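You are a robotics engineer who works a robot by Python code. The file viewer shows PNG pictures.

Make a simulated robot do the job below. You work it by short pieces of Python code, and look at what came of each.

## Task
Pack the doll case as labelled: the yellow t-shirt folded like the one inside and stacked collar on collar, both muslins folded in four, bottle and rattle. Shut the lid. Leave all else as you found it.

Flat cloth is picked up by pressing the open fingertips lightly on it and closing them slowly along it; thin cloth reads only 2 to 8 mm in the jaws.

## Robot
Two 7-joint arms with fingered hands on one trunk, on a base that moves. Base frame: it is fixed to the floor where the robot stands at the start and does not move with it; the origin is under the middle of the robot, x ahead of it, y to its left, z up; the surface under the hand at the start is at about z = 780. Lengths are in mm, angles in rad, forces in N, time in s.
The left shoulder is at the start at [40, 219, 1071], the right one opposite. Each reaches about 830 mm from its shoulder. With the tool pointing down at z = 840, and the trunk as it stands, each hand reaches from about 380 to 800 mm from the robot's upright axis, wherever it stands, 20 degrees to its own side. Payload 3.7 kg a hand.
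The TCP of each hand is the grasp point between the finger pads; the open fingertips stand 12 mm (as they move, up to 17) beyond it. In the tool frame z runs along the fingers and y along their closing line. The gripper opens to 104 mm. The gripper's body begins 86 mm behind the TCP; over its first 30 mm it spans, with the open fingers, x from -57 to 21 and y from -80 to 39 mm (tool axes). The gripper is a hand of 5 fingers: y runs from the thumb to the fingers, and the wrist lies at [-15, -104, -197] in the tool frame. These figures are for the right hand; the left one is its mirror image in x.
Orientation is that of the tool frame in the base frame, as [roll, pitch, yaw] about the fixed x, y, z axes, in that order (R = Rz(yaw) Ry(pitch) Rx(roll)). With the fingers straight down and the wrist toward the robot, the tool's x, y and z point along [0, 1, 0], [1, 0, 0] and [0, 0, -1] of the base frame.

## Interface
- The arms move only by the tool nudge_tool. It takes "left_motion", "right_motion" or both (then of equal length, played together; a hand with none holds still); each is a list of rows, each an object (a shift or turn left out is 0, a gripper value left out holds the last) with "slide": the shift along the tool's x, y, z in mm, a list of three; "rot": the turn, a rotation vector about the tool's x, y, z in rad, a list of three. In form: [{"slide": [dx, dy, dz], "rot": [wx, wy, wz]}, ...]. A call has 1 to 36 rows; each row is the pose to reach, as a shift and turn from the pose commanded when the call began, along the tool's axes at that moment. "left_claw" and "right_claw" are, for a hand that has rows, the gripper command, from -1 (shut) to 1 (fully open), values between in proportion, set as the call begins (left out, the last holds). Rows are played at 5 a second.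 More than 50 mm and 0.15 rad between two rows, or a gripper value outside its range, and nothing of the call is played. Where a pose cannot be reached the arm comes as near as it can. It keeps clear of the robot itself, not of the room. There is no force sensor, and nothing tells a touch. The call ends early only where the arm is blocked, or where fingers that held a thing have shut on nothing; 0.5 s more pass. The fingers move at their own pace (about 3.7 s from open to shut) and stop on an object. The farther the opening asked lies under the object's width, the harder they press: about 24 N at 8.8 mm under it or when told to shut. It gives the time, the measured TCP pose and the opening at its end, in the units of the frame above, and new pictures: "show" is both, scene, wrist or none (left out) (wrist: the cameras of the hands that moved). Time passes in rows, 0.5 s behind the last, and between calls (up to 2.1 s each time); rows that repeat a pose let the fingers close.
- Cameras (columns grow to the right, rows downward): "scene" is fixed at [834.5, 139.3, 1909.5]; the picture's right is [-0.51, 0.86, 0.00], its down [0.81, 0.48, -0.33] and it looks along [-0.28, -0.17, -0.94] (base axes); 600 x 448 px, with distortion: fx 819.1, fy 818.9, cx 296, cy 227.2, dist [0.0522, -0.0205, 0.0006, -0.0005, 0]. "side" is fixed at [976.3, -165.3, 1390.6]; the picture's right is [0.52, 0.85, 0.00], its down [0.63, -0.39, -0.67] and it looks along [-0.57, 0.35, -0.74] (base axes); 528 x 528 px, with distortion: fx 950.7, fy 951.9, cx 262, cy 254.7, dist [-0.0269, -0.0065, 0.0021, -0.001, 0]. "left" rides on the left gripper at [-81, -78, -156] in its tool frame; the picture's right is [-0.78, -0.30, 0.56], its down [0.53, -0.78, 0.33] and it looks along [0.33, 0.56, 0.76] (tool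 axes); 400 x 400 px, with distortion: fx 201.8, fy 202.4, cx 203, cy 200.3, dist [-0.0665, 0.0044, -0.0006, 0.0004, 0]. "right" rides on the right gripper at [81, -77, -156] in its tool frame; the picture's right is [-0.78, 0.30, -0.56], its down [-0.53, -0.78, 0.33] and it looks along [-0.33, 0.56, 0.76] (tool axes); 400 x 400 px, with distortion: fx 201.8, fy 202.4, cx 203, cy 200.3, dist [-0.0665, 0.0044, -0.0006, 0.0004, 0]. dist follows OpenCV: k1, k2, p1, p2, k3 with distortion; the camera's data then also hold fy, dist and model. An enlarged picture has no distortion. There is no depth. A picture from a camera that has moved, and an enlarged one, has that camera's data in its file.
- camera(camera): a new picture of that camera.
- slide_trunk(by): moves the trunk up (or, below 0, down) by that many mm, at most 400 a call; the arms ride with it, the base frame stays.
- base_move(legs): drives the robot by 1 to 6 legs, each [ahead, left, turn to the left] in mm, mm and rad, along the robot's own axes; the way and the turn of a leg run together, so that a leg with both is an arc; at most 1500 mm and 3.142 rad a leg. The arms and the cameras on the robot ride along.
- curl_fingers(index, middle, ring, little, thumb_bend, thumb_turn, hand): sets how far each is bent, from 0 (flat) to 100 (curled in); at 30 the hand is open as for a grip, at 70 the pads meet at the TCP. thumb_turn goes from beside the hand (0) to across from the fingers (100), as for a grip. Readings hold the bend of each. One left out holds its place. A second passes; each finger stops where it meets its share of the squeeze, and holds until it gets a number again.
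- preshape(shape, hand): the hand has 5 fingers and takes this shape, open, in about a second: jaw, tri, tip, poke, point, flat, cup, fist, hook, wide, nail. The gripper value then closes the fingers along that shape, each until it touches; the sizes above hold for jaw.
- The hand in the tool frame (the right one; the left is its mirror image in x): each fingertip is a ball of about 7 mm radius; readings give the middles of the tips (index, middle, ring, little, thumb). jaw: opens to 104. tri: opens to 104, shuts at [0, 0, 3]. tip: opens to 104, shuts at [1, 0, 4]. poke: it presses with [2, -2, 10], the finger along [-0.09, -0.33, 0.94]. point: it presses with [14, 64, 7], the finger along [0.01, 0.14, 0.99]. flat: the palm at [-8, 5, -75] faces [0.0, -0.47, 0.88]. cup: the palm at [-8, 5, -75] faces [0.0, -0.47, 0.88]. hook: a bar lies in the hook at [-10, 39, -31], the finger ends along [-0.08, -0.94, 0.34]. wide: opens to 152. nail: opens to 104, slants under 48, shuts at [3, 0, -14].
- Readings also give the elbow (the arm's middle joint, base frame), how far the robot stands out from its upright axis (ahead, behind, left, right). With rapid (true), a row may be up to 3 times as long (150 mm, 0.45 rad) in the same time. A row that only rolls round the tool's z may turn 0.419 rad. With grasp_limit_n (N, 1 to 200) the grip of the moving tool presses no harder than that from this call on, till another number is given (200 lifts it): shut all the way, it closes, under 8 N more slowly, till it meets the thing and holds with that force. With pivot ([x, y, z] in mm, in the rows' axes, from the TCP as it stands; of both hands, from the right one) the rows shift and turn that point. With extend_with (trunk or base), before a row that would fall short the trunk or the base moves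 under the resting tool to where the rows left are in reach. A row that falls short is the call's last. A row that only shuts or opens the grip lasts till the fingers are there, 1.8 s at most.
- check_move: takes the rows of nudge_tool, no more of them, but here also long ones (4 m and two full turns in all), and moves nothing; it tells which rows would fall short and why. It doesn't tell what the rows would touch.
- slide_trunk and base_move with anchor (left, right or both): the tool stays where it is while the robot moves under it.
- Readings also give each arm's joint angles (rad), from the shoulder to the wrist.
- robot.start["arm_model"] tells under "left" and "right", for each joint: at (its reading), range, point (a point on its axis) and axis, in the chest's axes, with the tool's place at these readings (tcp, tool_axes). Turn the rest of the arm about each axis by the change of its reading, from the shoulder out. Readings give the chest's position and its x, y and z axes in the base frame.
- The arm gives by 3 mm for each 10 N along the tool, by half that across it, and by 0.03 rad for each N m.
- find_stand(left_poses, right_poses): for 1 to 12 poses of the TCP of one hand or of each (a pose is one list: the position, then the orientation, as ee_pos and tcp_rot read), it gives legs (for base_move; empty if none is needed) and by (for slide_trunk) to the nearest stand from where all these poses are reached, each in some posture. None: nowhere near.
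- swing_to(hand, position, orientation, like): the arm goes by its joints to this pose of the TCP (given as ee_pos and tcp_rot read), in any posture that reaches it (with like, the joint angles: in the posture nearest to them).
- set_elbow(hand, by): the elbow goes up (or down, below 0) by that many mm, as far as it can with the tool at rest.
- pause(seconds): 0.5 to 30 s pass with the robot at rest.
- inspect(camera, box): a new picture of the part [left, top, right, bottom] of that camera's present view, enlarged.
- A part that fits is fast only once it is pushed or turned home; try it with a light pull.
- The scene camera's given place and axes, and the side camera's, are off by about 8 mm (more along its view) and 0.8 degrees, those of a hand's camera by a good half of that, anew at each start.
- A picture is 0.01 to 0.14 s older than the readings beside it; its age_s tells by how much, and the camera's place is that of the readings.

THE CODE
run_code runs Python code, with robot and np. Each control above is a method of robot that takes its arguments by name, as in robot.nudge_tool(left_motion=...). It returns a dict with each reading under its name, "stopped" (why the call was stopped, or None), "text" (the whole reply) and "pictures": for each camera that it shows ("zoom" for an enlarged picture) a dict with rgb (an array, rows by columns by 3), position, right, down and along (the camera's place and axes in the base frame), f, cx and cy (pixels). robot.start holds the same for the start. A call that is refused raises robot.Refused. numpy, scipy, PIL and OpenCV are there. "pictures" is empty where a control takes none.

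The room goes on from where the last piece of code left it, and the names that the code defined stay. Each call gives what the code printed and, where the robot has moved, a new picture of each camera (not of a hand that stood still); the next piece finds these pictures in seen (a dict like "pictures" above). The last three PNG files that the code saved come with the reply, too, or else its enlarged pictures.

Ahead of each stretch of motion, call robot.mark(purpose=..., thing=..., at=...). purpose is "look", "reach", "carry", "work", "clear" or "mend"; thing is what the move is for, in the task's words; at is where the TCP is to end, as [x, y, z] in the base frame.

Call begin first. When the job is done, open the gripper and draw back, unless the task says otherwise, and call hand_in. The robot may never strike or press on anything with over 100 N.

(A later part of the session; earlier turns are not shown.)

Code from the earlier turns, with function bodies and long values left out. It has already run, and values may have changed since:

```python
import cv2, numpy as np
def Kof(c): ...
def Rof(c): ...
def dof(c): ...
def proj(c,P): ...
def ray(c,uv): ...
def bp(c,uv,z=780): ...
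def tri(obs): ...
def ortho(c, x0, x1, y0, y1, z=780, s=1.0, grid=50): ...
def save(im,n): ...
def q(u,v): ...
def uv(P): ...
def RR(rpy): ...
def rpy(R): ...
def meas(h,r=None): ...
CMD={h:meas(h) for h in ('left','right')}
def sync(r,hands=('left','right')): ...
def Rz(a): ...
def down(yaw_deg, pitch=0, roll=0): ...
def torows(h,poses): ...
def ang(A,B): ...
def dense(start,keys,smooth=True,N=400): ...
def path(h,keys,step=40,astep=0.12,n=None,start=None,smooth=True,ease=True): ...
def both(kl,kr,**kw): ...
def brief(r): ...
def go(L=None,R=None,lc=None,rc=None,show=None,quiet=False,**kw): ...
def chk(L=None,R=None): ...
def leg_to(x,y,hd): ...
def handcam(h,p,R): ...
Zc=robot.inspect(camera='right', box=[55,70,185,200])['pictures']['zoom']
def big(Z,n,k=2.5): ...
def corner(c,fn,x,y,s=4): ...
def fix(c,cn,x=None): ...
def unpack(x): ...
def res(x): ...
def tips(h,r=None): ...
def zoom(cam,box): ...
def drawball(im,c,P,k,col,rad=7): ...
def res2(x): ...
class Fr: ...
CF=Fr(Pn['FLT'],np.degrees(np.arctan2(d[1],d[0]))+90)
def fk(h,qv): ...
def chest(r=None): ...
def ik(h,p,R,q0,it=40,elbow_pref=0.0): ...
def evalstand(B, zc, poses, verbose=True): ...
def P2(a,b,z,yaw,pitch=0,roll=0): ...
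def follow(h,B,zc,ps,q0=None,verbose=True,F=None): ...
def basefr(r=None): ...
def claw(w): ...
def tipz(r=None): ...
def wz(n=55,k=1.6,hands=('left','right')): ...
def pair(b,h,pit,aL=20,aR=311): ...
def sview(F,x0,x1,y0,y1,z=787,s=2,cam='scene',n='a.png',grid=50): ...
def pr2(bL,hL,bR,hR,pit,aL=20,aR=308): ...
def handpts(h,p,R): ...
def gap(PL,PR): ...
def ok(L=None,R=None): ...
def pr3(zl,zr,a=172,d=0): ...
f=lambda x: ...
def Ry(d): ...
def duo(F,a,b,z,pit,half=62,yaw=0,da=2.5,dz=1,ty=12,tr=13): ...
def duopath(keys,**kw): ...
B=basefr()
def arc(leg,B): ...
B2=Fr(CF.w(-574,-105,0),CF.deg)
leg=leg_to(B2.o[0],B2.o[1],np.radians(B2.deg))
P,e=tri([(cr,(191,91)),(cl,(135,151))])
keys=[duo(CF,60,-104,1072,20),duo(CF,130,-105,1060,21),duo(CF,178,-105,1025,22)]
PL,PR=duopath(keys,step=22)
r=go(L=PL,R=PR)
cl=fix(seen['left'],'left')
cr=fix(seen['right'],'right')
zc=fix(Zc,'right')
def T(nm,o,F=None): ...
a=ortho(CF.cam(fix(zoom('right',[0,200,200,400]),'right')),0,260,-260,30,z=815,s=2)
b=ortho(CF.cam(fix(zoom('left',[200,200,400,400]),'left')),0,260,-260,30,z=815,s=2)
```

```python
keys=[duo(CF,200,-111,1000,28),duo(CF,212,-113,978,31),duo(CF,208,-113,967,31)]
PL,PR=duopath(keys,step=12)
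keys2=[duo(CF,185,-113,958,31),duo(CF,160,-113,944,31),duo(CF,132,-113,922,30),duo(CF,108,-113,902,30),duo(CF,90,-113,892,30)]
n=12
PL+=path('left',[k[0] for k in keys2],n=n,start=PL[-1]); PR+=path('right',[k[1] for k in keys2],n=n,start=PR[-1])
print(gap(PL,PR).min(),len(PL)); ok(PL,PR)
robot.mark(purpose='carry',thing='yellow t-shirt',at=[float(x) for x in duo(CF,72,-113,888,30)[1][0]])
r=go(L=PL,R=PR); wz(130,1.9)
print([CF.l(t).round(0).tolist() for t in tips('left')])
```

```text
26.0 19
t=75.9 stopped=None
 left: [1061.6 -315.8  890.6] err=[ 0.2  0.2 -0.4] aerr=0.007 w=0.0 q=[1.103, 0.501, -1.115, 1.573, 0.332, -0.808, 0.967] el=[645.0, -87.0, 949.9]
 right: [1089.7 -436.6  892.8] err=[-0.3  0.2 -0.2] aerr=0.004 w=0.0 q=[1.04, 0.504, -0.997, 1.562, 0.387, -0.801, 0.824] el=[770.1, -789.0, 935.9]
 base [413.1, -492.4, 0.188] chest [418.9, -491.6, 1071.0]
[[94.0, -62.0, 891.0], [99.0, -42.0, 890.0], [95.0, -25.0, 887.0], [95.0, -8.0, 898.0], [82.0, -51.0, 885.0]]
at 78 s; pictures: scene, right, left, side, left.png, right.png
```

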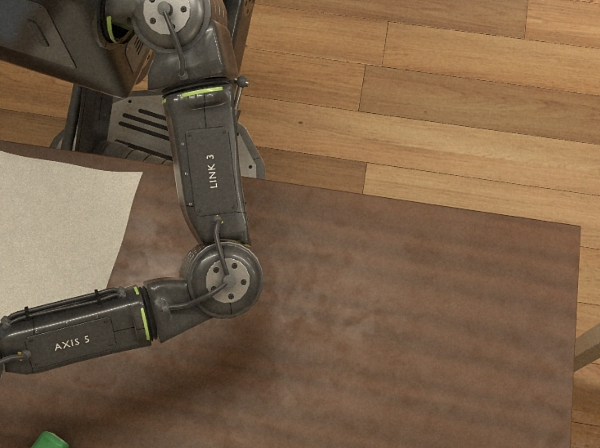

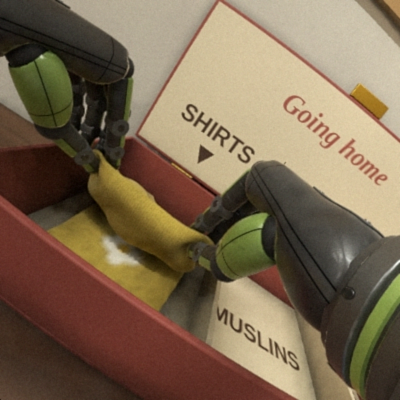

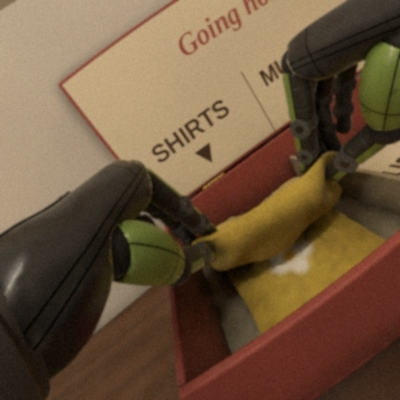

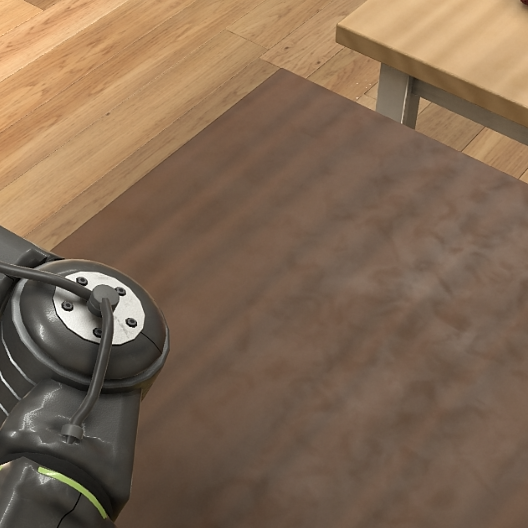

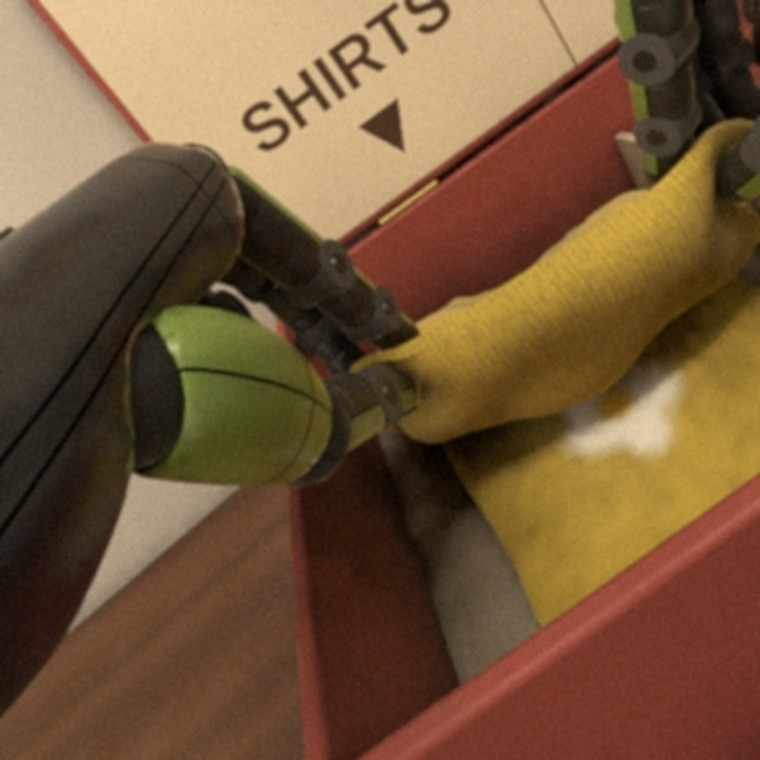

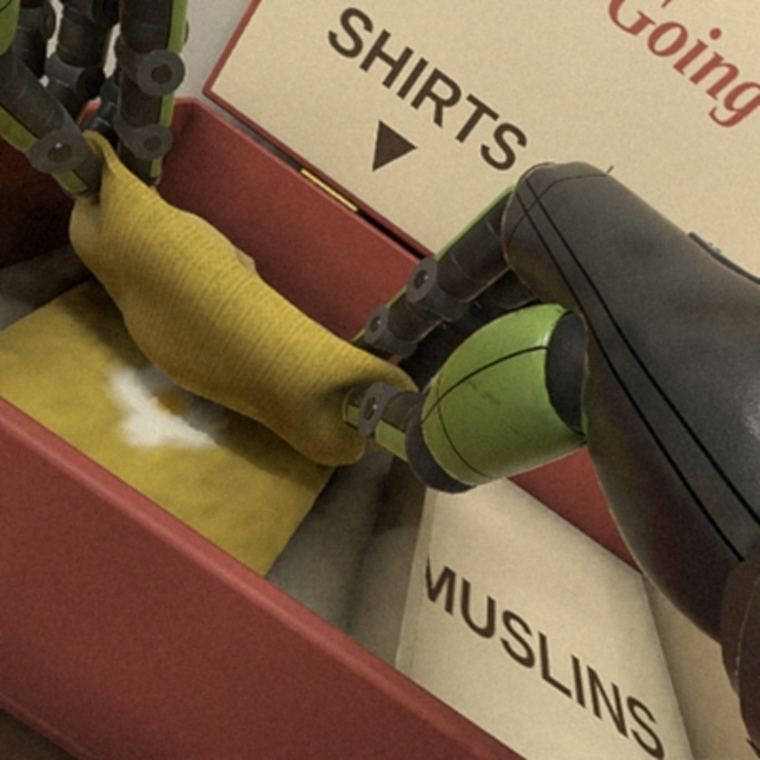

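```python
keys=[duo(CF,75,-114,886,31),duo(CF,62,-115,883,31)]
PL,PR=duopath(keys,step=10); ok(PL,PR)
r=go(L=PL,R=PR); wz(130,1.6)
print([CF.l(t).round(0).tolist() for t in tips('left')])
cl=fix(seen['left'],'left')
print([CF.l(bp(fix(robot.camera(camera='left')['pictures']['left'],'left'),p,876)).round(0) for p in [(172,290),(180,386)]])
```

```text
t=79.6 stopped=None
 left: [1034.5 -322.5  881.6] err=[ 0.2  0.8 -0.4] aerr=0.003 w=0.0 q=[1.035, 0.534, -1.101, 1.696, 0.248, -0.864, 1.016] el=[629.8, -78.9, 936.1]
 right: [1063.  -443.5  884.1] err=[0.1 0.6 0.1] aerr=0.004 w=0.0 q=[0.965, 0.548, -0.977, 1.689, 0.307, -0.841, 0.874] el=[756.9, -804.0, 921.8]
 base [413.1, -492.4, 0.188] chest [418.8, -491.6, 1071.0]
[[66.0, -63.0, 882.0], [71.0, -43.0, 881.0], [67.0, -26.0, 878.0], [67.0, -9.0, 889.0], [55.0, -53.0, 875.0]]
[array([ 37., -12., 876.]), array([-31., -12., 876.])]
at 80 s; pictures: scene, right, left, side, left.png, right.png
```

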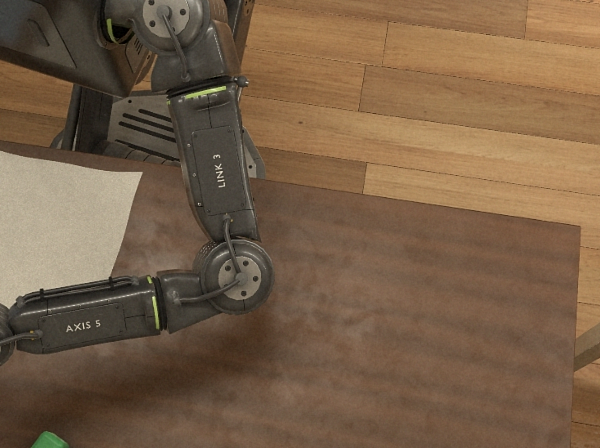

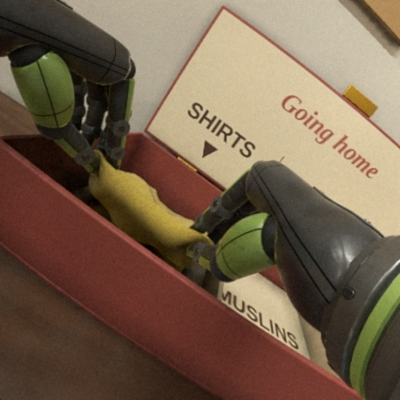

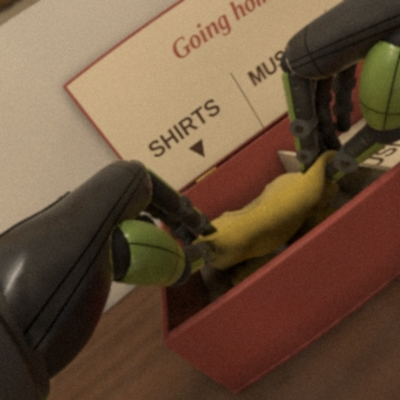

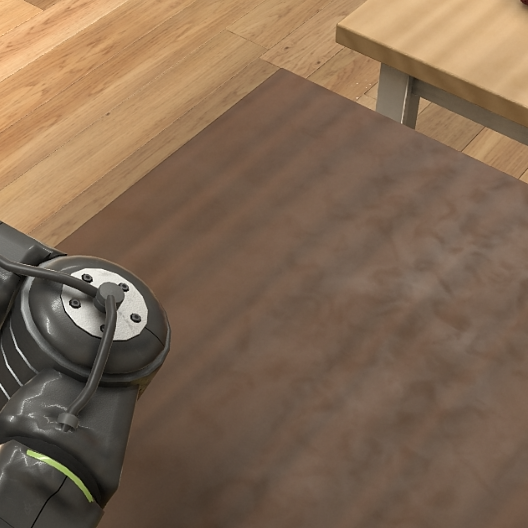

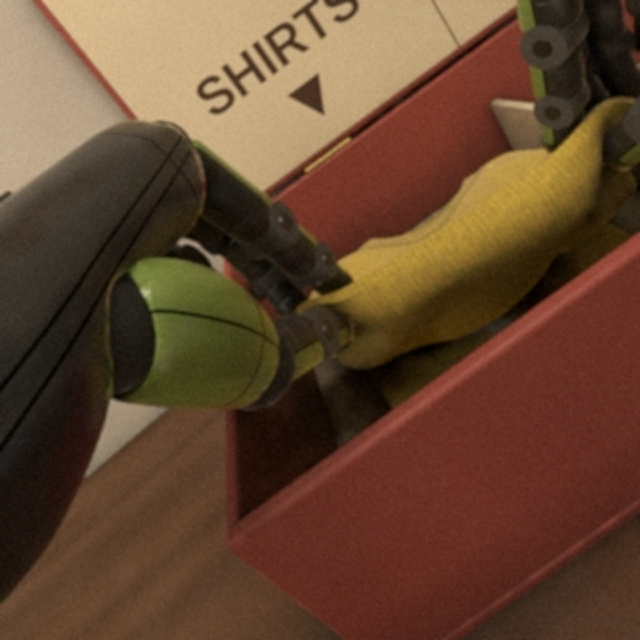

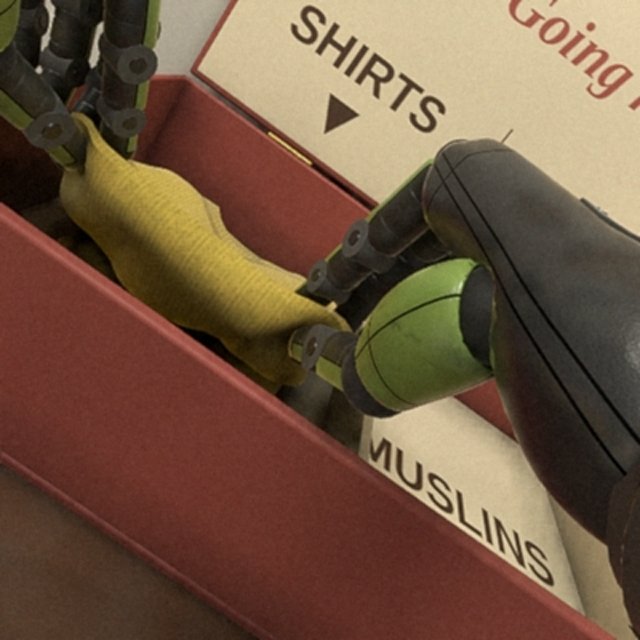

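```python
ks=[duo(CF,62,-115,886,31),duo(CF,62,-115,892,30),duo(CF,62,-115,899,28),duo(CF,63,-115,908,26),duo(CF,64,-115,920,23)]
PL=[k[0] for k in ks]; PR=[k[1] for k in ks]
keys=[duo(CF,70,-115,960,10,half=75),duo(CF,70,-118,985,-3,half=100)]
n=7
PL+=path('left',[k[0] for k in keys],n=n,start=PL[-1]); PR+=path('right',[k[1] for k in keys],n=n,start=PR[-1])
print(gap(PL,PR).min()); ok(PL,PR)
robot.mark(purpose='clear',thing='yellow t-shirt',at=[float(x) for x in PR[-1][0]])
r=go(L=PL,R=PR,lc=claw(36),rc=claw(36))
a=sview(CF,-20,260,-260,30,z=828,s=2.2,cam='left',n=None); b=sview(CF,-20,260,-260,30,z=828,s=2.2,cam='right',n=None); save(np.hstack([a,b]),'a.png')
```

```text
26.0
t=83.0 stopped=None
 left: [1035.5 -287.   984. ] err=[0.  0.4 0. ] aerr=0.005 w=35.8 q=[1.477, 0.403, -1.021, 1.206, 1.148, -1.335, 0.571] el=[686.9, -107.1, 1055.1]
 right: [1078.8 -482.5  985.7] err=[ 0.2  0.3 -0.3] aerr=0.006 w=37.8 q=[1.445, 0.415, -0.925, 1.164, 1.131, -1.375, 0.469] el=[808.1, -756.0, 1046.9]
 base [413.1, -492.4, 0.188] chest [419.3, -491.3, 1071.6]
at 83 s; pictures: scene, right, left, side, a.png
```

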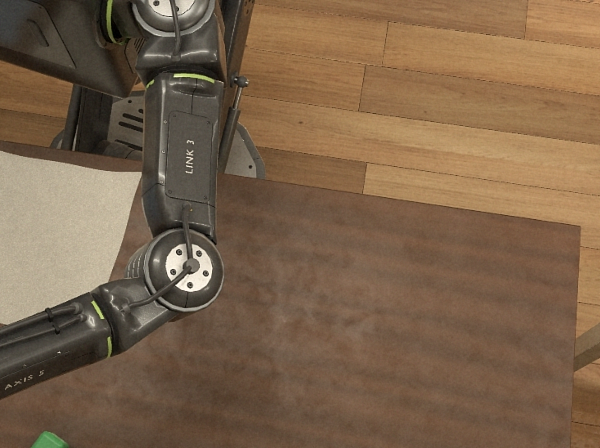

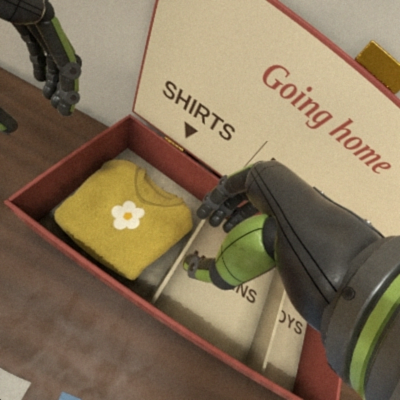

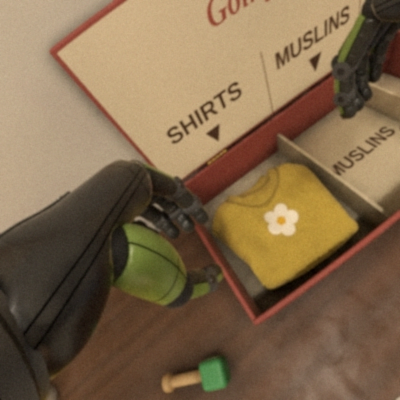

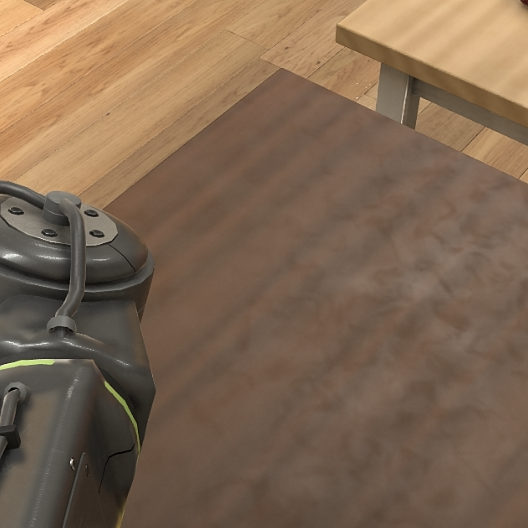

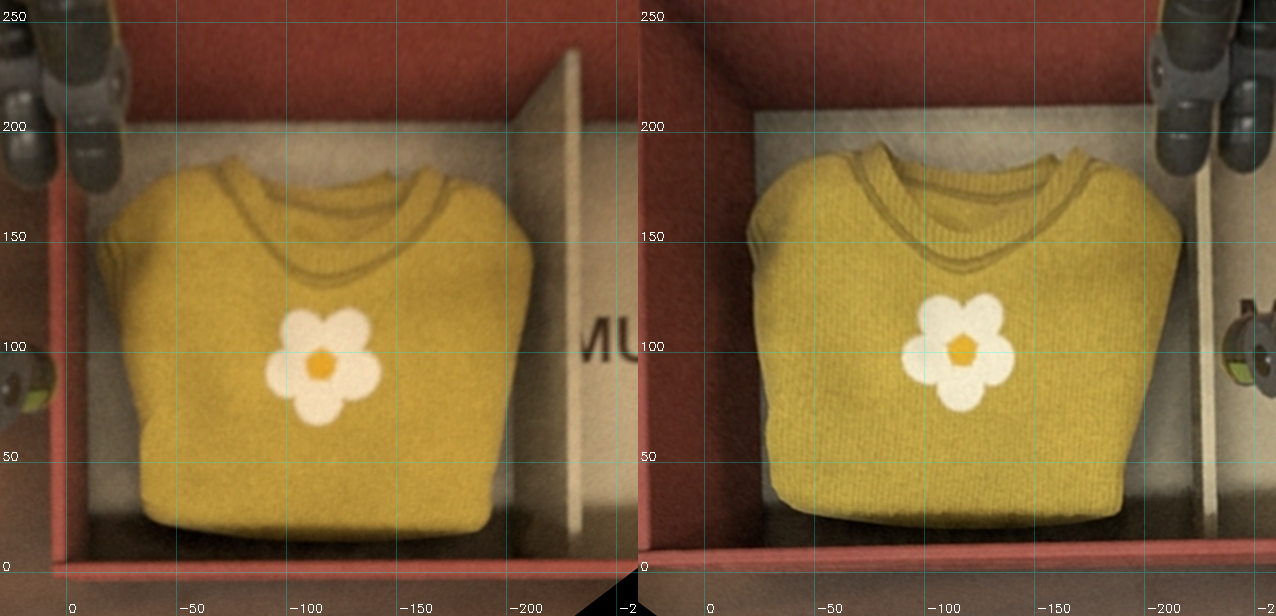

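```python
S5=dict(seen)
Za=zoom('left',[205,150,365,310]); Zb=zoom('right',[45,140,205,300]); big(Za,'a.png',2.2); big(Zb,'b.png',2.2)
cl=fix(S5['left'],'left'); cr=fix(S5['right'],'right')
T('flower',[(cr,(127.5,215.5)),(cl,(283,220))]); T('FLT',[(cr,(4,202)),(cl,(254,323))]); T('lid',[(cr,(131,111)),(cl,(150,178))]);
```

```text
flower [  95.2 -118.1  832.1] [3.9 3.9]
FLT [ 3.00e-01 -1.70e+00  8.74e+02] [1.2 1.2]
lid [264.1  15.1 884.4] [18. 18.]
at 83 s; pictures: a.png, b.png
```

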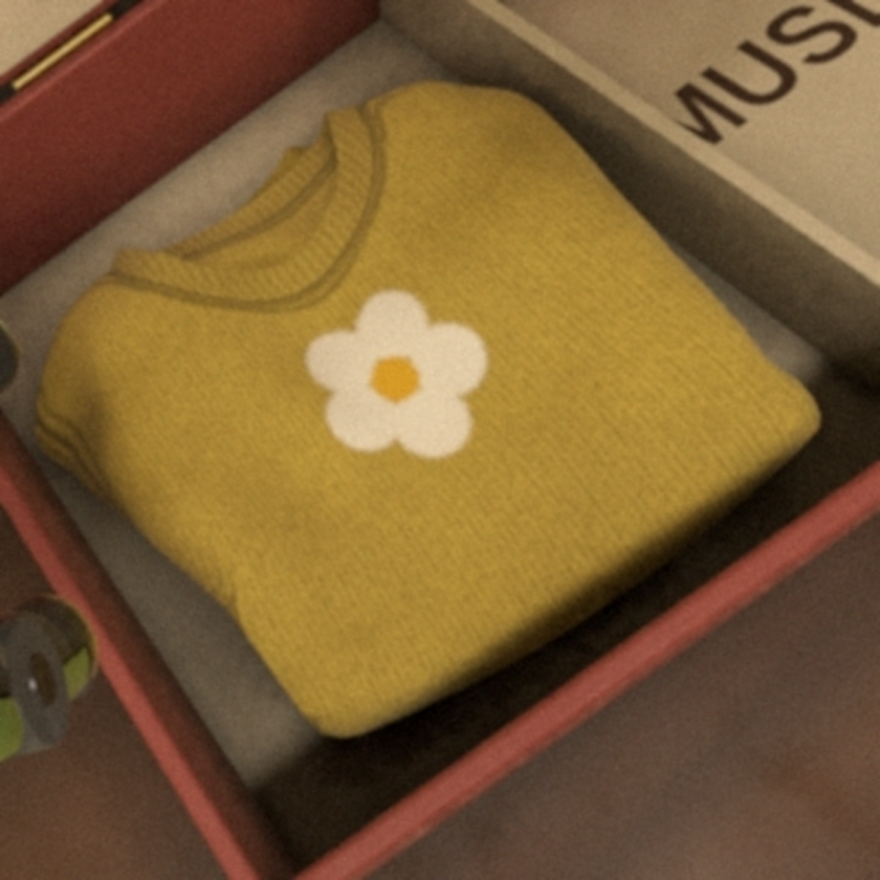

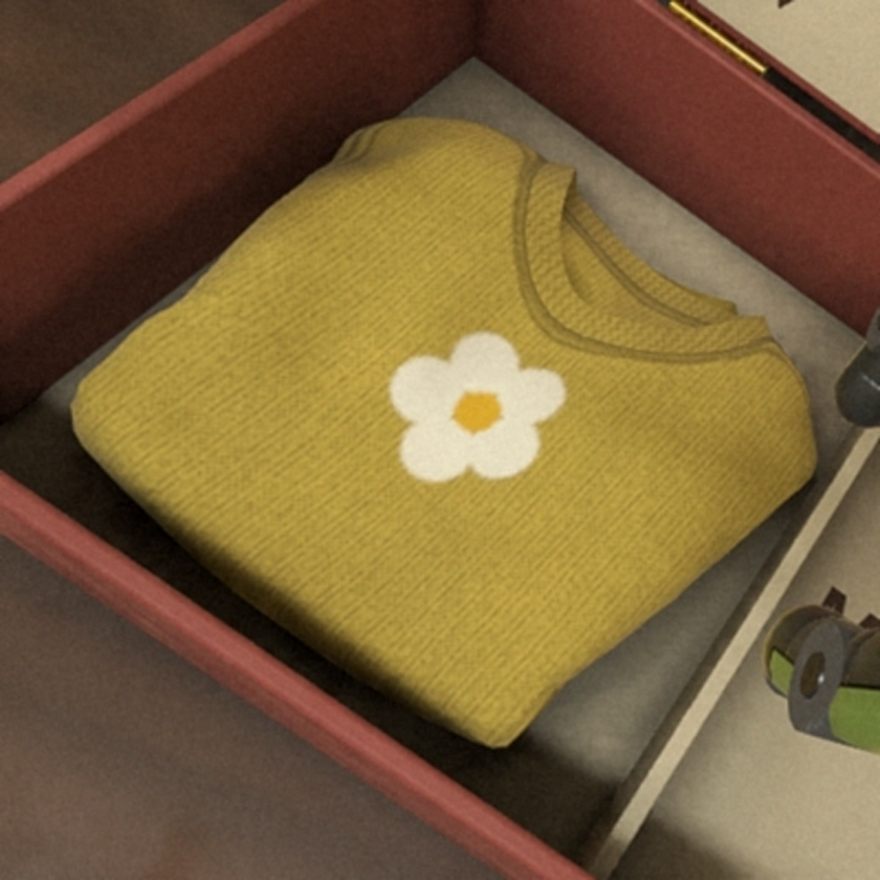

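```python
za=fix(Za,'left'); zb=fix(Zb,'right'); k=2.2
def qq(u,v,k=2.2): return ((u+.5)/k-.5,(v+.5)/k-.5)
print('cams',CF.l(za['position']).round(0),CF.l(zb['position']).round(0))
T('flower',[(za,qq(394,378)),(zb,qq(477,411))]); T('colL',[(za,qq(121,249)),(zb,qq(576,168))]); T('colR',[(za,qq(331,110)),(zb,qq(768,316))])
T('apexL',[(za,qq(36,425)),(zb,qq(347,140))]); T('apexR',[(za,qq(545,105)),(zb,qq(816,470))]); T('neck',[(za,qq(285,311)),(zb,qq(570,345))])
T('frontL',[(za,qq(335,738)),(zb,qq(72,415))]); T('frontR',[(za,qq(822,420)),(zb,qq(505,748))])
for z in (810,820,830): print(z,'L',CF.l(bp(za,qq(36,425),z)).round(0),'R',CF.l(bp(zb,qq(816,470),z)).round(0))
print('divider top (right cam)',[CF.l(bp(zb,qq(*p),839)).round(0) for p in [(587,868),(610,875),(852,432)]], 'floor',[CF.l(bp(zb,qq(*p),791)).round(0) for p in [(474,57),(867,335)]])
print('left wall top (left cam)',[CF.l(bp(za,qq(*p),875)).round(0) for p in [(10,425),(290,870)]])
z0=fix(Zc,'right')
for z in (798,805): print('sample',z,[CF.l(bp(z0,q(*p),z)).round(0)[:2] for p in [(266,450),(777,560),(388,325),(667,397),(550,890)]])
```

```text
cams [  -9.  -44. 1144.] [ -12. -193. 1157.]
flower [  98.5 -117.   824.3] [3.1 3.1]
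colL [199.1 -78.1 817.7] [3. 3.]
colR [ 195.5 -170.1  818.1] [4.2 4.2]
apexL [155.1 -16.  819.9] [1.1 1.1]
apexR [ 147.5 -217.1  825.6] [7.7 7.7]
neck [ 157.1 -114.8  779.6] [2.4 2.4]
frontL [ 27.9 -37.8 829.1] [3.5 3.5]
frontR [  23.5 -189.3  829. ] [4. 4.]
810 L [161. -15. 810.] R [ 164. -219.  810.]
820 L [156. -16. 820.] R [ 159. -218.  820.]
830 L [151. -17. 830.] R [ 154. -218.  830.]
divider top (right cam) [array([  15., -226.,  839.]), array([  16., -232.,  839.]), array([ 170., -220.,  839.])] floor [array([233.,  -5., 791.]), array([ 240., -206.,  791.])]
left wall top (left cam) [array([133., -14., 875.]), array([  4., -14., 875.])]
sample 798 [array([152., -33.]), array([ 148., -184.]), array([202., -63.]), array([ 200., -147.]), array([  25., -112.])]
sample 805 [array([148., -33.]), array([ 144., -182.]), array([197., -63.]), array([ 196., -146.]), array([  23., -111.])]
at 83 s; pictures: none, as the robot has not moved
```

```python
import shutil, importlib.util, os
print({k:shutil.which(k) for k in('gcc','cc','clang','g++')}, {k:bool(importlib.util.find_spec(k)) for k in('numba','matplotlib','torch','jax')}, os.cpu_count())
```

```text
{'gcc': None, 'cc': None, 'clang': None, 'g++': None} {'numba': False, 'matplotlib': False, 'torch': False, 'jax': False} 2
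at 83 s; pictures: none, as the robot has not moved
```

```python
def PC(a,b,z,yaw,pitch=0,roll=0): return (CF.w(a,b,z),down(CF.deg+yaw,pitch,roll))
# roll<0 leans the right hand toward its index side (toward the robot at yaw 90)
B=basefr(); Bt=Fr(B.o,B.deg+20)
ps=[PC(162,-180,836,87,6,-10),PC(124,-115,900,100,12,-10),PC(126,-99,860,100,20,-10),PC(162,-169,845,87,25,-10)]
L=follow('right',Bt,1071,ps,F=CF)
print([CF.l(x).round(0).tolist() for x in handpts('right',*ps[0])[0]])
```

```text
r [ 162. -180.  836.] err 0.0 marg 0.66 reach 608 [ 1.35  0.48 -0.76  0.34  1.56 -1.34 -1.53] el [ 323. -353. 1024.] wr [ 605. -434. 1021.]
r [ 124. -115.  900.] err 0.0 marg 0.51 reach 600 [ 1.37  0.46 -0.71  0.51  1.64 -1.5  -1.49] el [ 326. -348. 1030.] wr [ 614. -390. 1071.]
r [126. -99. 860.] err 0.0 marg 0.53 reach 609 [ 1.33  0.38 -0.58  0.31  1.65 -1.47 -1.67] el [ 332. -327. 1018.] wr [ 617. -398. 1009.]
r [ 162. -169.  845.] err 0.7 marg 0.62 reach 611 [ 1.33  0.45 -0.39  0.14  1.59 -1.39 -1.75] el [ 323. -352. 1022.] wr [ 587. -472.  979.]
[[51.0, -265.0, 967.0], [76.0, -266.0, 970.0], [101.0, -266.0, 974.0], [136.0, -303.0, 1021.0], [146.0, -266.0, 981.0], [155.0, -231.0, 944.0], [162.0, -194.0, 916.0], [150.0, -159.0, 882.0], [192.0, -163.0, 894.0], [150.0, -235.0, 885.0], [162.0, -180.0, 836.0], [195.0, -168.0, 853.0]]
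at 83 s; pictures: none, as the robot has not moved
```

```python
Bt=Fr(CF.w(-555,-190,0),CF.deg+16)
L=follow('right',Bt,1071,ps,F=CF)
assert max(np.linalg.norm(l[2][5]-l[2][1]) for l in L)<595
robot.mark(purpose='mend',thing='yellow t-shirt',at=[float(x) for x in ps[0][0]])
r=robot.base_move(legs=[leg_to(Bt.o[0],Bt.o[1],np.radians(Bt.deg))]); sync(r); brief(r); print(CF.l(basefr().o),basefr().deg-CF.deg,[CF.l(CMD[h][0]).round(0) for h in CMD])
assert not r['stopped']
PR=path('right',[PC(120,-178,930,65,6,-5),PC(162,-180,862,87,6,-10)],step=30,astep=0.13)
print(gap([CMD['left']]*len(PR),PR).min()); ok(R=PR)
r=go(R=PR,rc=claw(30)); wz(90,1.8,hands=('right',))
a=sview(CF,-20,260,-260,30,z=824,s=2.2,cam='right',n='a.png')
```

```text
r [ 162. -180.  836.] err 0.0 marg 0.73 reach 599 [ 1.31  0.32 -0.83  0.53  1.53 -1.23 -1.3 ] el [ 337. -307. 1007.] wr [ 630. -299. 1021.]
r [ 124. -115.  900.] err 0.0 marg 0.63 reach 599 [ 1.38  0.24 -0.77  0.53  1.61 -1.38 -1.37] el [ 347. -282. 1029.] wr [ 636. -255. 1071.]
r [126. -99. 860.] err 0.0 marg 0.58 reach 607 [ 1.32  0.18 -0.64  0.38  1.63 -1.33 -1.55] el [ 347. -265. 1009.] wr [ 640. -263. 1009.]
r [ 162. -169.  845.] err 0.0 marg 0.74 reach 597 [ 1.17  0.34 -0.49  0.57  1.6  -1.22 -1.45] el [ 323. -316.  970.] wr [ 616. -339.  979.]
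Traceback (most recent call last):
  File "code48", line 4, in <module>
    assert max(np.linalg.norm(l[2][5]-l[2][1]) for l in L)<595
           ^^^^^^^^^^^^^^^^^^^^^^^^^^^^^^^^^^^^^^^^^^^^^^^^^^^
AssertionError
at 83 s; pictures: none, as the robot has not moved
```

```python
ps=[PC(162,-180,836,87,6,-14),PC(124,-115,900,100,12,-22),PC(126,-99,860,100,20,-20),PC(162,-169,845,87,25,-14)]
Bt=Fr(CF.w(-560,-185,0),CF.deg+21)
L=follow('right',Bt,1071,ps,F=CF)
assert max(np.linalg.norm(l[2][5]-l[2][1]) for l in L)<595
robot.mark(purpose='mend',thing='yellow t-shirt',at=[float(x) for x in ps[0][0]])
r=robot.base_move(legs=[leg_to(Bt.o[0],Bt.o[1],np.radians(Bt.deg))]); sync(r); brief(r); print(CF.l(basefr().o),basefr().deg-CF.deg,[CF.l(CMD[h][0]).round(0) for h in CMD])
assert not r['stopped']
PR=path('right',[PC(120,-178,930,65,6,-8),PC(162,-180,862,87,6,-14)],step=30,astep=0.13)
print(gap([CMD['left']]*len(PR),PR).min()); ok(R=PR)
r=go(R=PR,rc=claw(30)); wz(90,1.8,hands=('right',))
a=sview(CF,-20,260,-260,30,z=824,s=2.2,cam='right',n='a.png')
```

```text
r [ 162. -180.  836.] err 0.0 marg 0.85 reach 572 [ 1.2   0.56 -0.84  0.85  1.53 -1.16 -1.17] el [ 301. -374.  984.] wr [ 592. -354. 1019.]
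r [ 124. -115.  900.] err 0.0 marg 0.84 reach 544 [ 1.18  0.55 -0.77  1.08  1.57 -1.17 -1.2 ] el [ 301. -373.  981.] wr [ 575. -307. 1063.]
r [126. -99. 860.] err 0.0 marg 0.88 reach 559 [ 1.08  0.48 -0.65  0.96  1.63 -1.13 -1.35] el [ 299. -354.  949.] wr [ 585. -316. 1003.]
r [ 162. -169.  845.] err 0.0 marg 0.87 reach 571 [ 1.01  0.53 -0.48  0.86  1.63 -1.14 -1.34] el [ 284. -371.  939.] wr [ 574. -392.  978.]
t=84.7 stopped=None
 left: [ 955.  -151.9  983.9] err=[0. 0. 0.] aerr=0.000 w=35.8 q=[1.477, 0.403, -1.019, 1.206, 1.148, -1.335, 0.571] el=[565.9, -111.9, 1054.0]
 right: [1066.4 -318.3  986.4] err=[0. 0. 0.] aerr=0.000 w=37.8 q=[1.445, 0.417, -0.925, 1.168, 1.131, -1.377, 0.471] el=[914.9, -672.9, 1046.9]
 base [452.1, -569.7, 0.561] chest [456.0, -566.8, 1071.8]
[-559.01927886 -183.670212      0.        ] 21.134462521763382 [array([ 14., 130., 984.]), array([ 92., -54., 986.])]
115.0
t=88.0 stopped=None
 left: [ 955.9 -153.3  984.4] err=[ 0.9 -1.4  0.5] aerr=0.002 w=35.8 q=[1.477, 0.403, -1.021, 1.206, 1.148, -1.335, 0.571] el=[566.0, -111.9, 1055.1]
 right: [1159.  -428.6  862.2] err=[-0.2 -0.2  0.2] aerr=0.004 w=28.5 q=[1.216, 0.583, -0.806, 0.92, 1.508, -1.206, -1.108] el=[912.2, -732.9, 991.0]
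 base [452.2, -569.9, 0.561] chest [456.9, -568.3, 1071.7]
at 88 s; pictures: scene, right, left, side, right.png, a.png
```

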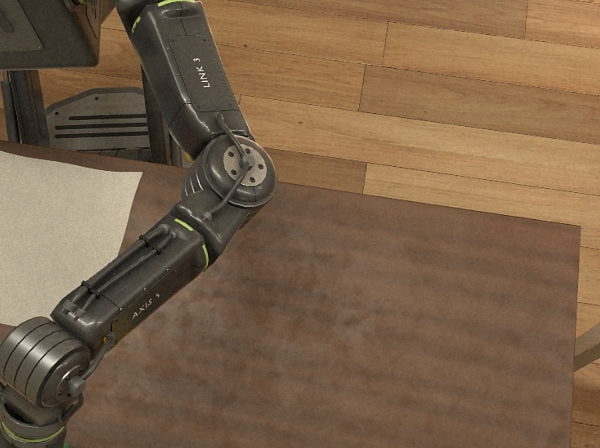

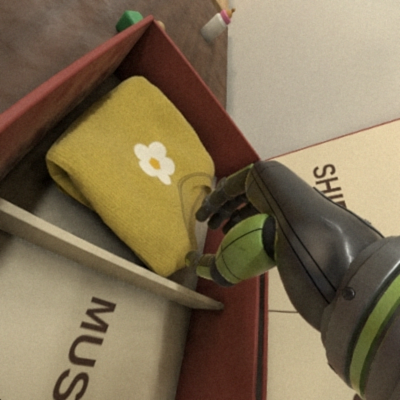

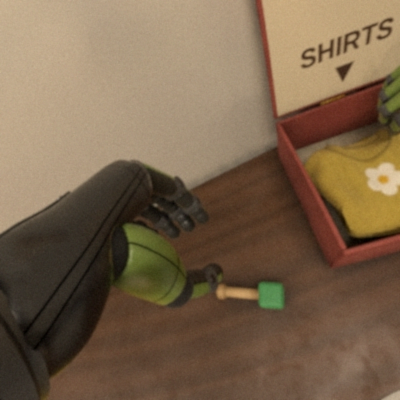

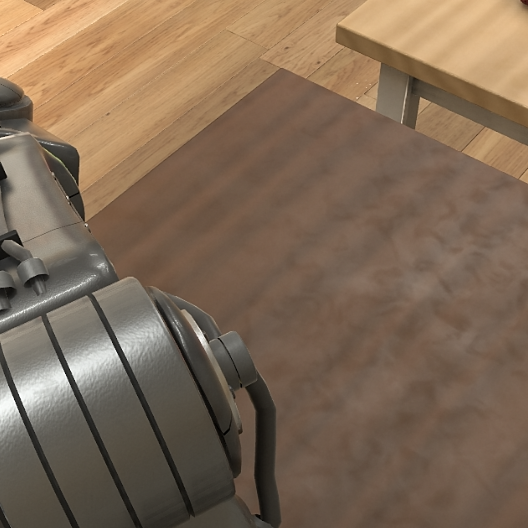

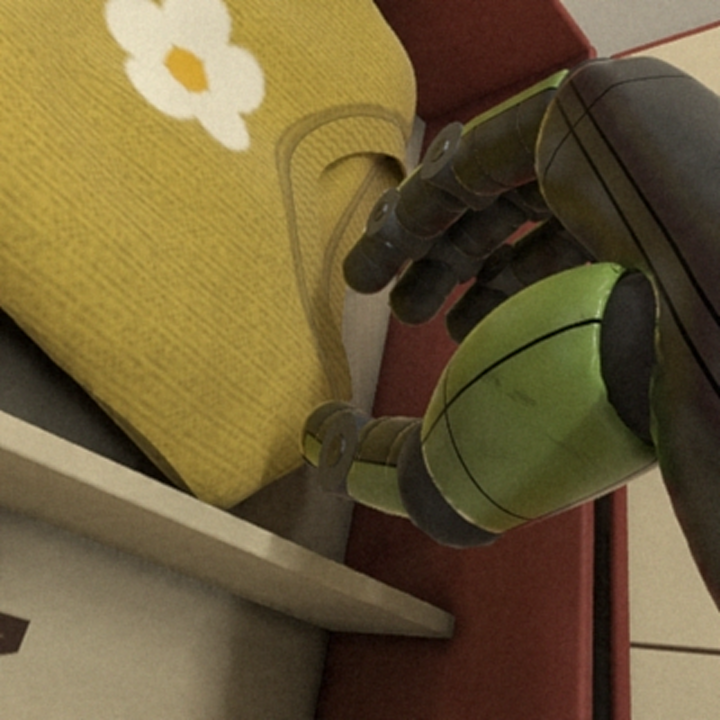

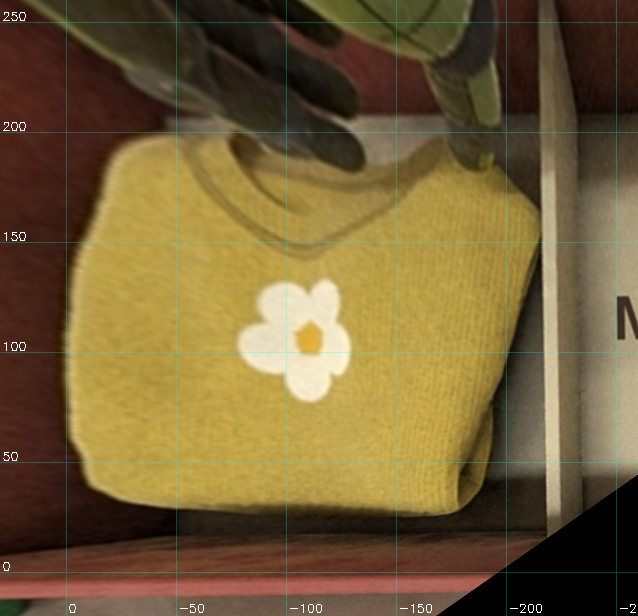

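```python
cr=fix(seen['right'],'right')
T('flower',[(cr,(154.5,163.5)),(zb,qq(477,411))]); T('apexR',[(cr,(164,277)),(zb,qq(816,470))]); T('colR',[(cr,(203,247)),(zb,qq(768,316))]);T('D1T',[(cr,(223,308)),(za,qq(395,-100))])
print([CF.l(t).round(0).tolist() for t in tips('right')])
PR=path('right',[PC(160,-180,836,87,6,-14)],step=9)
r=go(R=PR); tipz(); wz(70,1.8,hands=('right',))
big(zoom('left',[290,90,400,250]),'b.png',1.6)
```

```text
flower [ 100.9 -118.6  831.6] [1.6 1.6]
apexR [ 153.8 -218.2  833.3] [1.5 1.5]
colR [ 189.3 -172.4  839. ] [1.9 1.9]
D1T [ 224.  -227.7  852.5] [0.3 0.3]
[[158.0, -157.0, 859.0], [175.0, -159.0, 864.0], [188.0, -159.0, 871.0], [201.0, -159.0, 888.0], [161.0, -202.0, 857.0]]
t=89.3 stopped=None
 left: [ 955.9 -153.4  984.5] err=[ 0.9 -1.5  0.6] aerr=0.002 w=35.8 q=[1.477, 0.403, -1.021, 1.206, 1.148, -1.335, 0.571] el=[566.0, -111.9, 1055.1]
 right: [1157.4 -429.4  836.2] err=[ 0.2 -0.6  0.2] aerr=0.004 w=28.5 q=[1.168, 0.581, -0.799, 0.918, 1.504, -1.169, -1.134] el=[908.1, -735.0, 978.0]
 base [452.2, -569.9, 0.561] chest [456.9, -568.4, 1071.7]
  left tips z-7 [975.3 970.8 970.6 979.1 974.2] bend [56.0, 56.0, 56.0, 57.0, 57.0, 100.0] tool [[-6.1, 25.1, 3.8], [11.3, 26.3, 4.3], [0.0, -26.3, 3.3]]
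  right tips z-7 [826.  830.5 837.9 855.3 824.1] bend [58.0, 59.0, 58.0, 58.0, 59.0, 100.0] tool [[5.9, 22.2, 4.3], [-11.4, 21.9, 3.9], [0.3, -22.6, 2.7]]
at 90 s; pictures: scene, right, side, right.png, b.png
```

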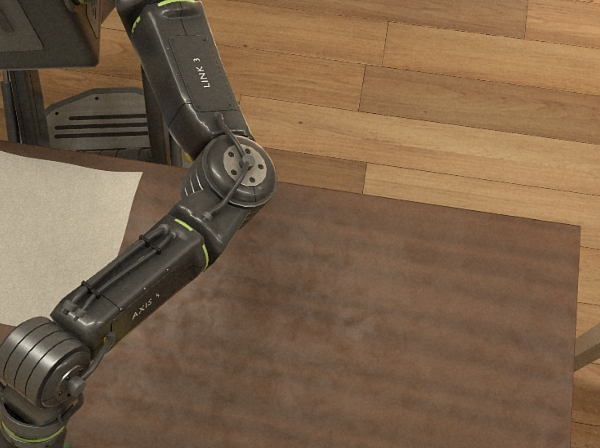

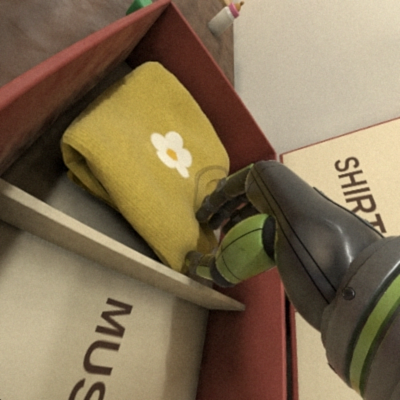

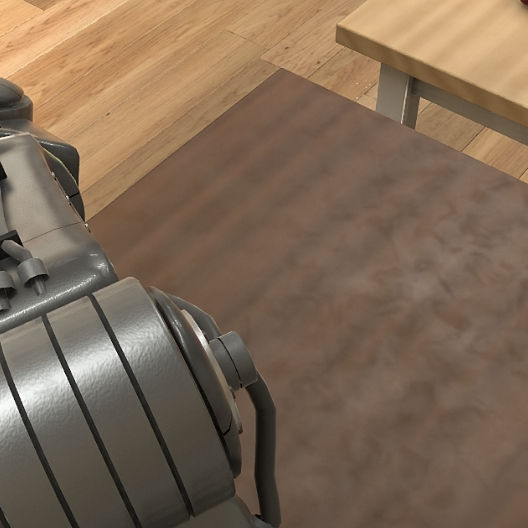

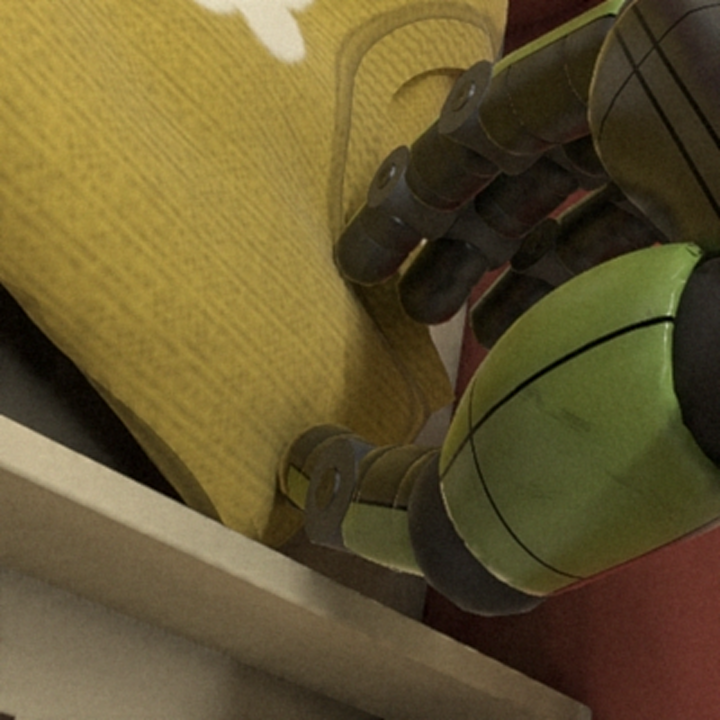

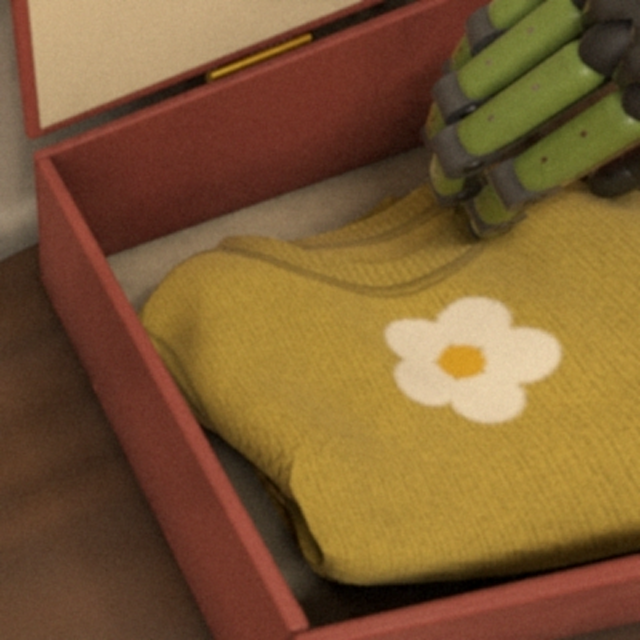

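```python
r=go(R=[PC(158,-180,832,87,6,-14),PC(157,-180,828,87,6,-14)])
e=meas('right')[0][2]-CMD['right'][0][2]; z0_=828+max(0,e-2)
r=go(R=[PC(157,-180+s,z0_,87,6,-14) for s in (2,5,8,11,12,12,12)],rc=-1); tipz(); wz(70,1.8,hands=('right',))
big(zoom('left',[290,90,400,250]),'b.png',1.6)
```

```text
t=90.2 stopped=None
 left: [ 955.9 -153.4  984.5] err=[ 0.9 -1.5  0.6] aerr=0.002 w=35.8 q=[1.477, 0.403, -1.021, 1.206, 1.148, -1.335, 0.571] el=[566.0, -111.9, 1055.1]
 right: [1154.4 -429.8  828.9] err=[ 0.2 -0.4  0.9] aerr=0.006 w=28.5 q=[1.145, 0.588, -0.798, 0.939, 1.503, -1.154, -1.131] el=[906.0, -737.8, 973.0]
 base [452.2, -569.9, 0.561] chest [456.8, -568.5, 1071.7]
t=92.1 stopped=None
 left: [ 955.6 -153.2  984.4] err=[ 0.6 -1.3  0.5] aerr=0.002 w=35.8 q=[1.475, 0.401, -1.021, 1.204, 1.148, -1.333, 0.571] el=[566.0, -111.9, 1055.1]
 right: [1152.  -417.7  830.7] err=[ 0.  -0.1  2.7] aerr=0.004 w=0.0 q=[1.168, 0.567, -0.836, 0.92, 1.515, -1.134, -1.119] el=[907.1, -729.9, 978.0]
 base [452.2, -569.9, 0.563] chest [456.4, -568.4, 1072.6]
  left tips z-7 [975.2 970.7 970.5 979.  974.1] bend [56.0, 56.0, 56.0, 57.0, 57.0, 100.0] tool [[-6.1, 25.1, 3.8], [11.3, 26.3, 4.3], [0.0, -26.3, 3.3]]
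  right tips z-7 [817.7 822.1 830.4 846.  820.9] bend [69.0, 70.0, 72.0, 72.0, 68.0, 100.0] tool [[7.9, 4.9, 4.8], [-11.7, 4.1, 5.1], [-1.3, -9.0, 2.2]]
at 92 s; pictures: scene, right, side, right.png, b.png
```

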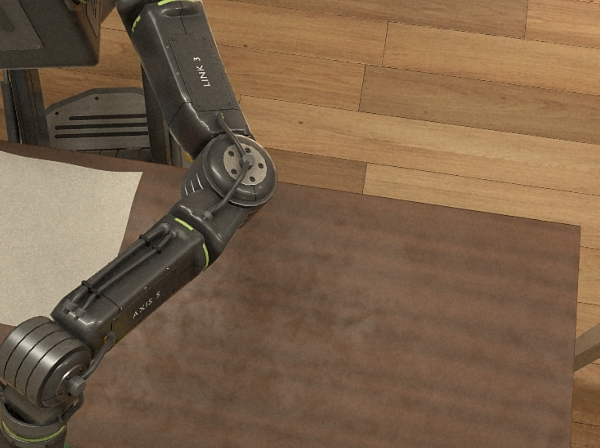

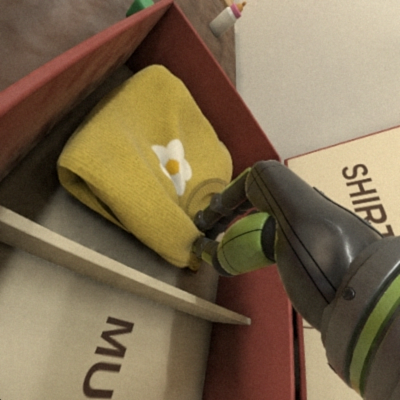

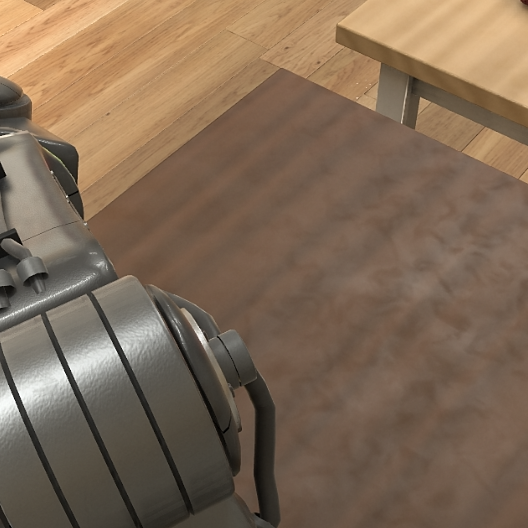

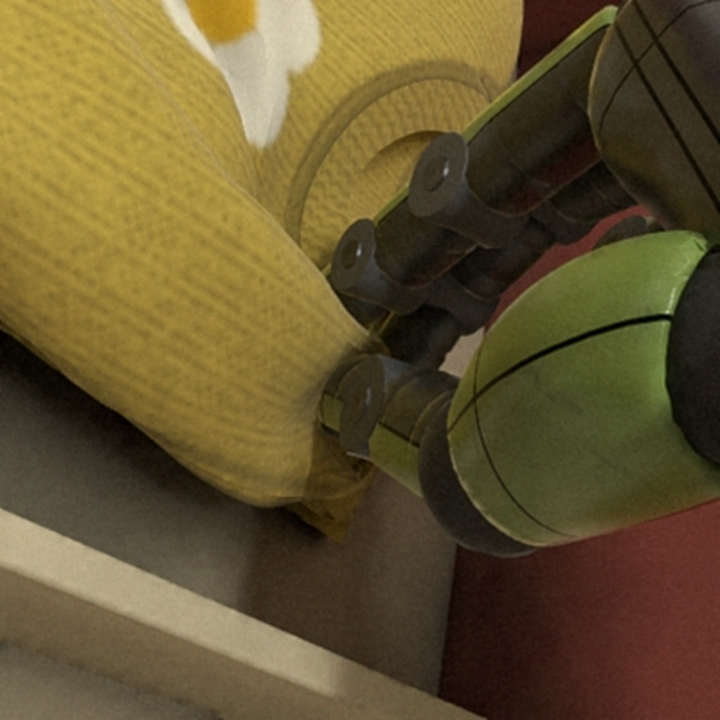

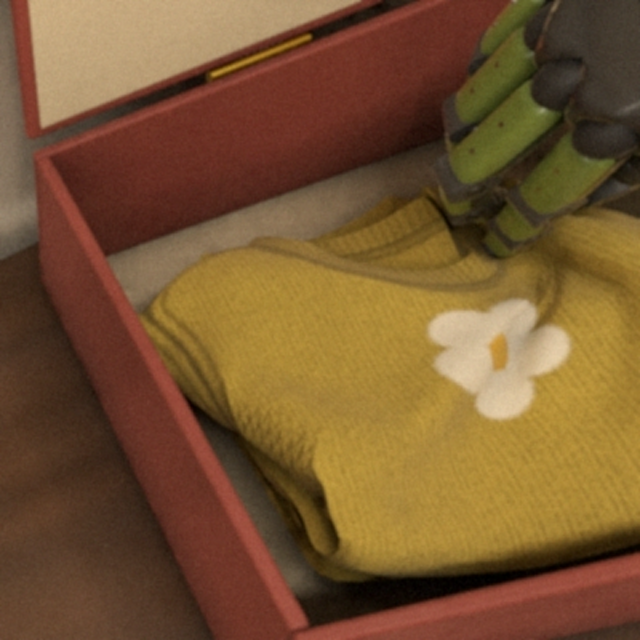

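```python
def PS(a,s,h,yaw,pit,roll): return PC(a,-117-s,830+h,yaw,pit,roll)
PR=path('right',[PS(156,48,16,88,7,-15),PS(145,27,46,93,9,-19),PS(128,2,62,100,12,-22)],step=13); ok(R=PR)
r=go(R=PR); wz(110,1.6,hands=('right',))
big(zoom('left',[290,90,400,250]),'b.png',1.6)
```

```text
t=94.4 stopped=None
 left: [ 955.9 -153.2  984.4] err=[ 0.9 -1.3  0.5] aerr=0.002 w=35.8 q=[1.475, 0.403, -1.021, 1.206, 1.148, -1.333, 0.571] el=[566.0, -111.9, 1055.1]
 right: [1114.4 -375.5  892. ] err=[ 0.3 -0.5  0. ] aerr=0.004 w=0.0 q=[1.169, 0.567, -0.768, 1.089, 1.58, -1.164, -1.215] el=[908.0, -730.9, 979.2]
 base [452.2, -569.9, 0.561] chest [457.1, -568.4, 1072.5]
at 96 s; pictures: scene, right, side, right.png, b.png
```

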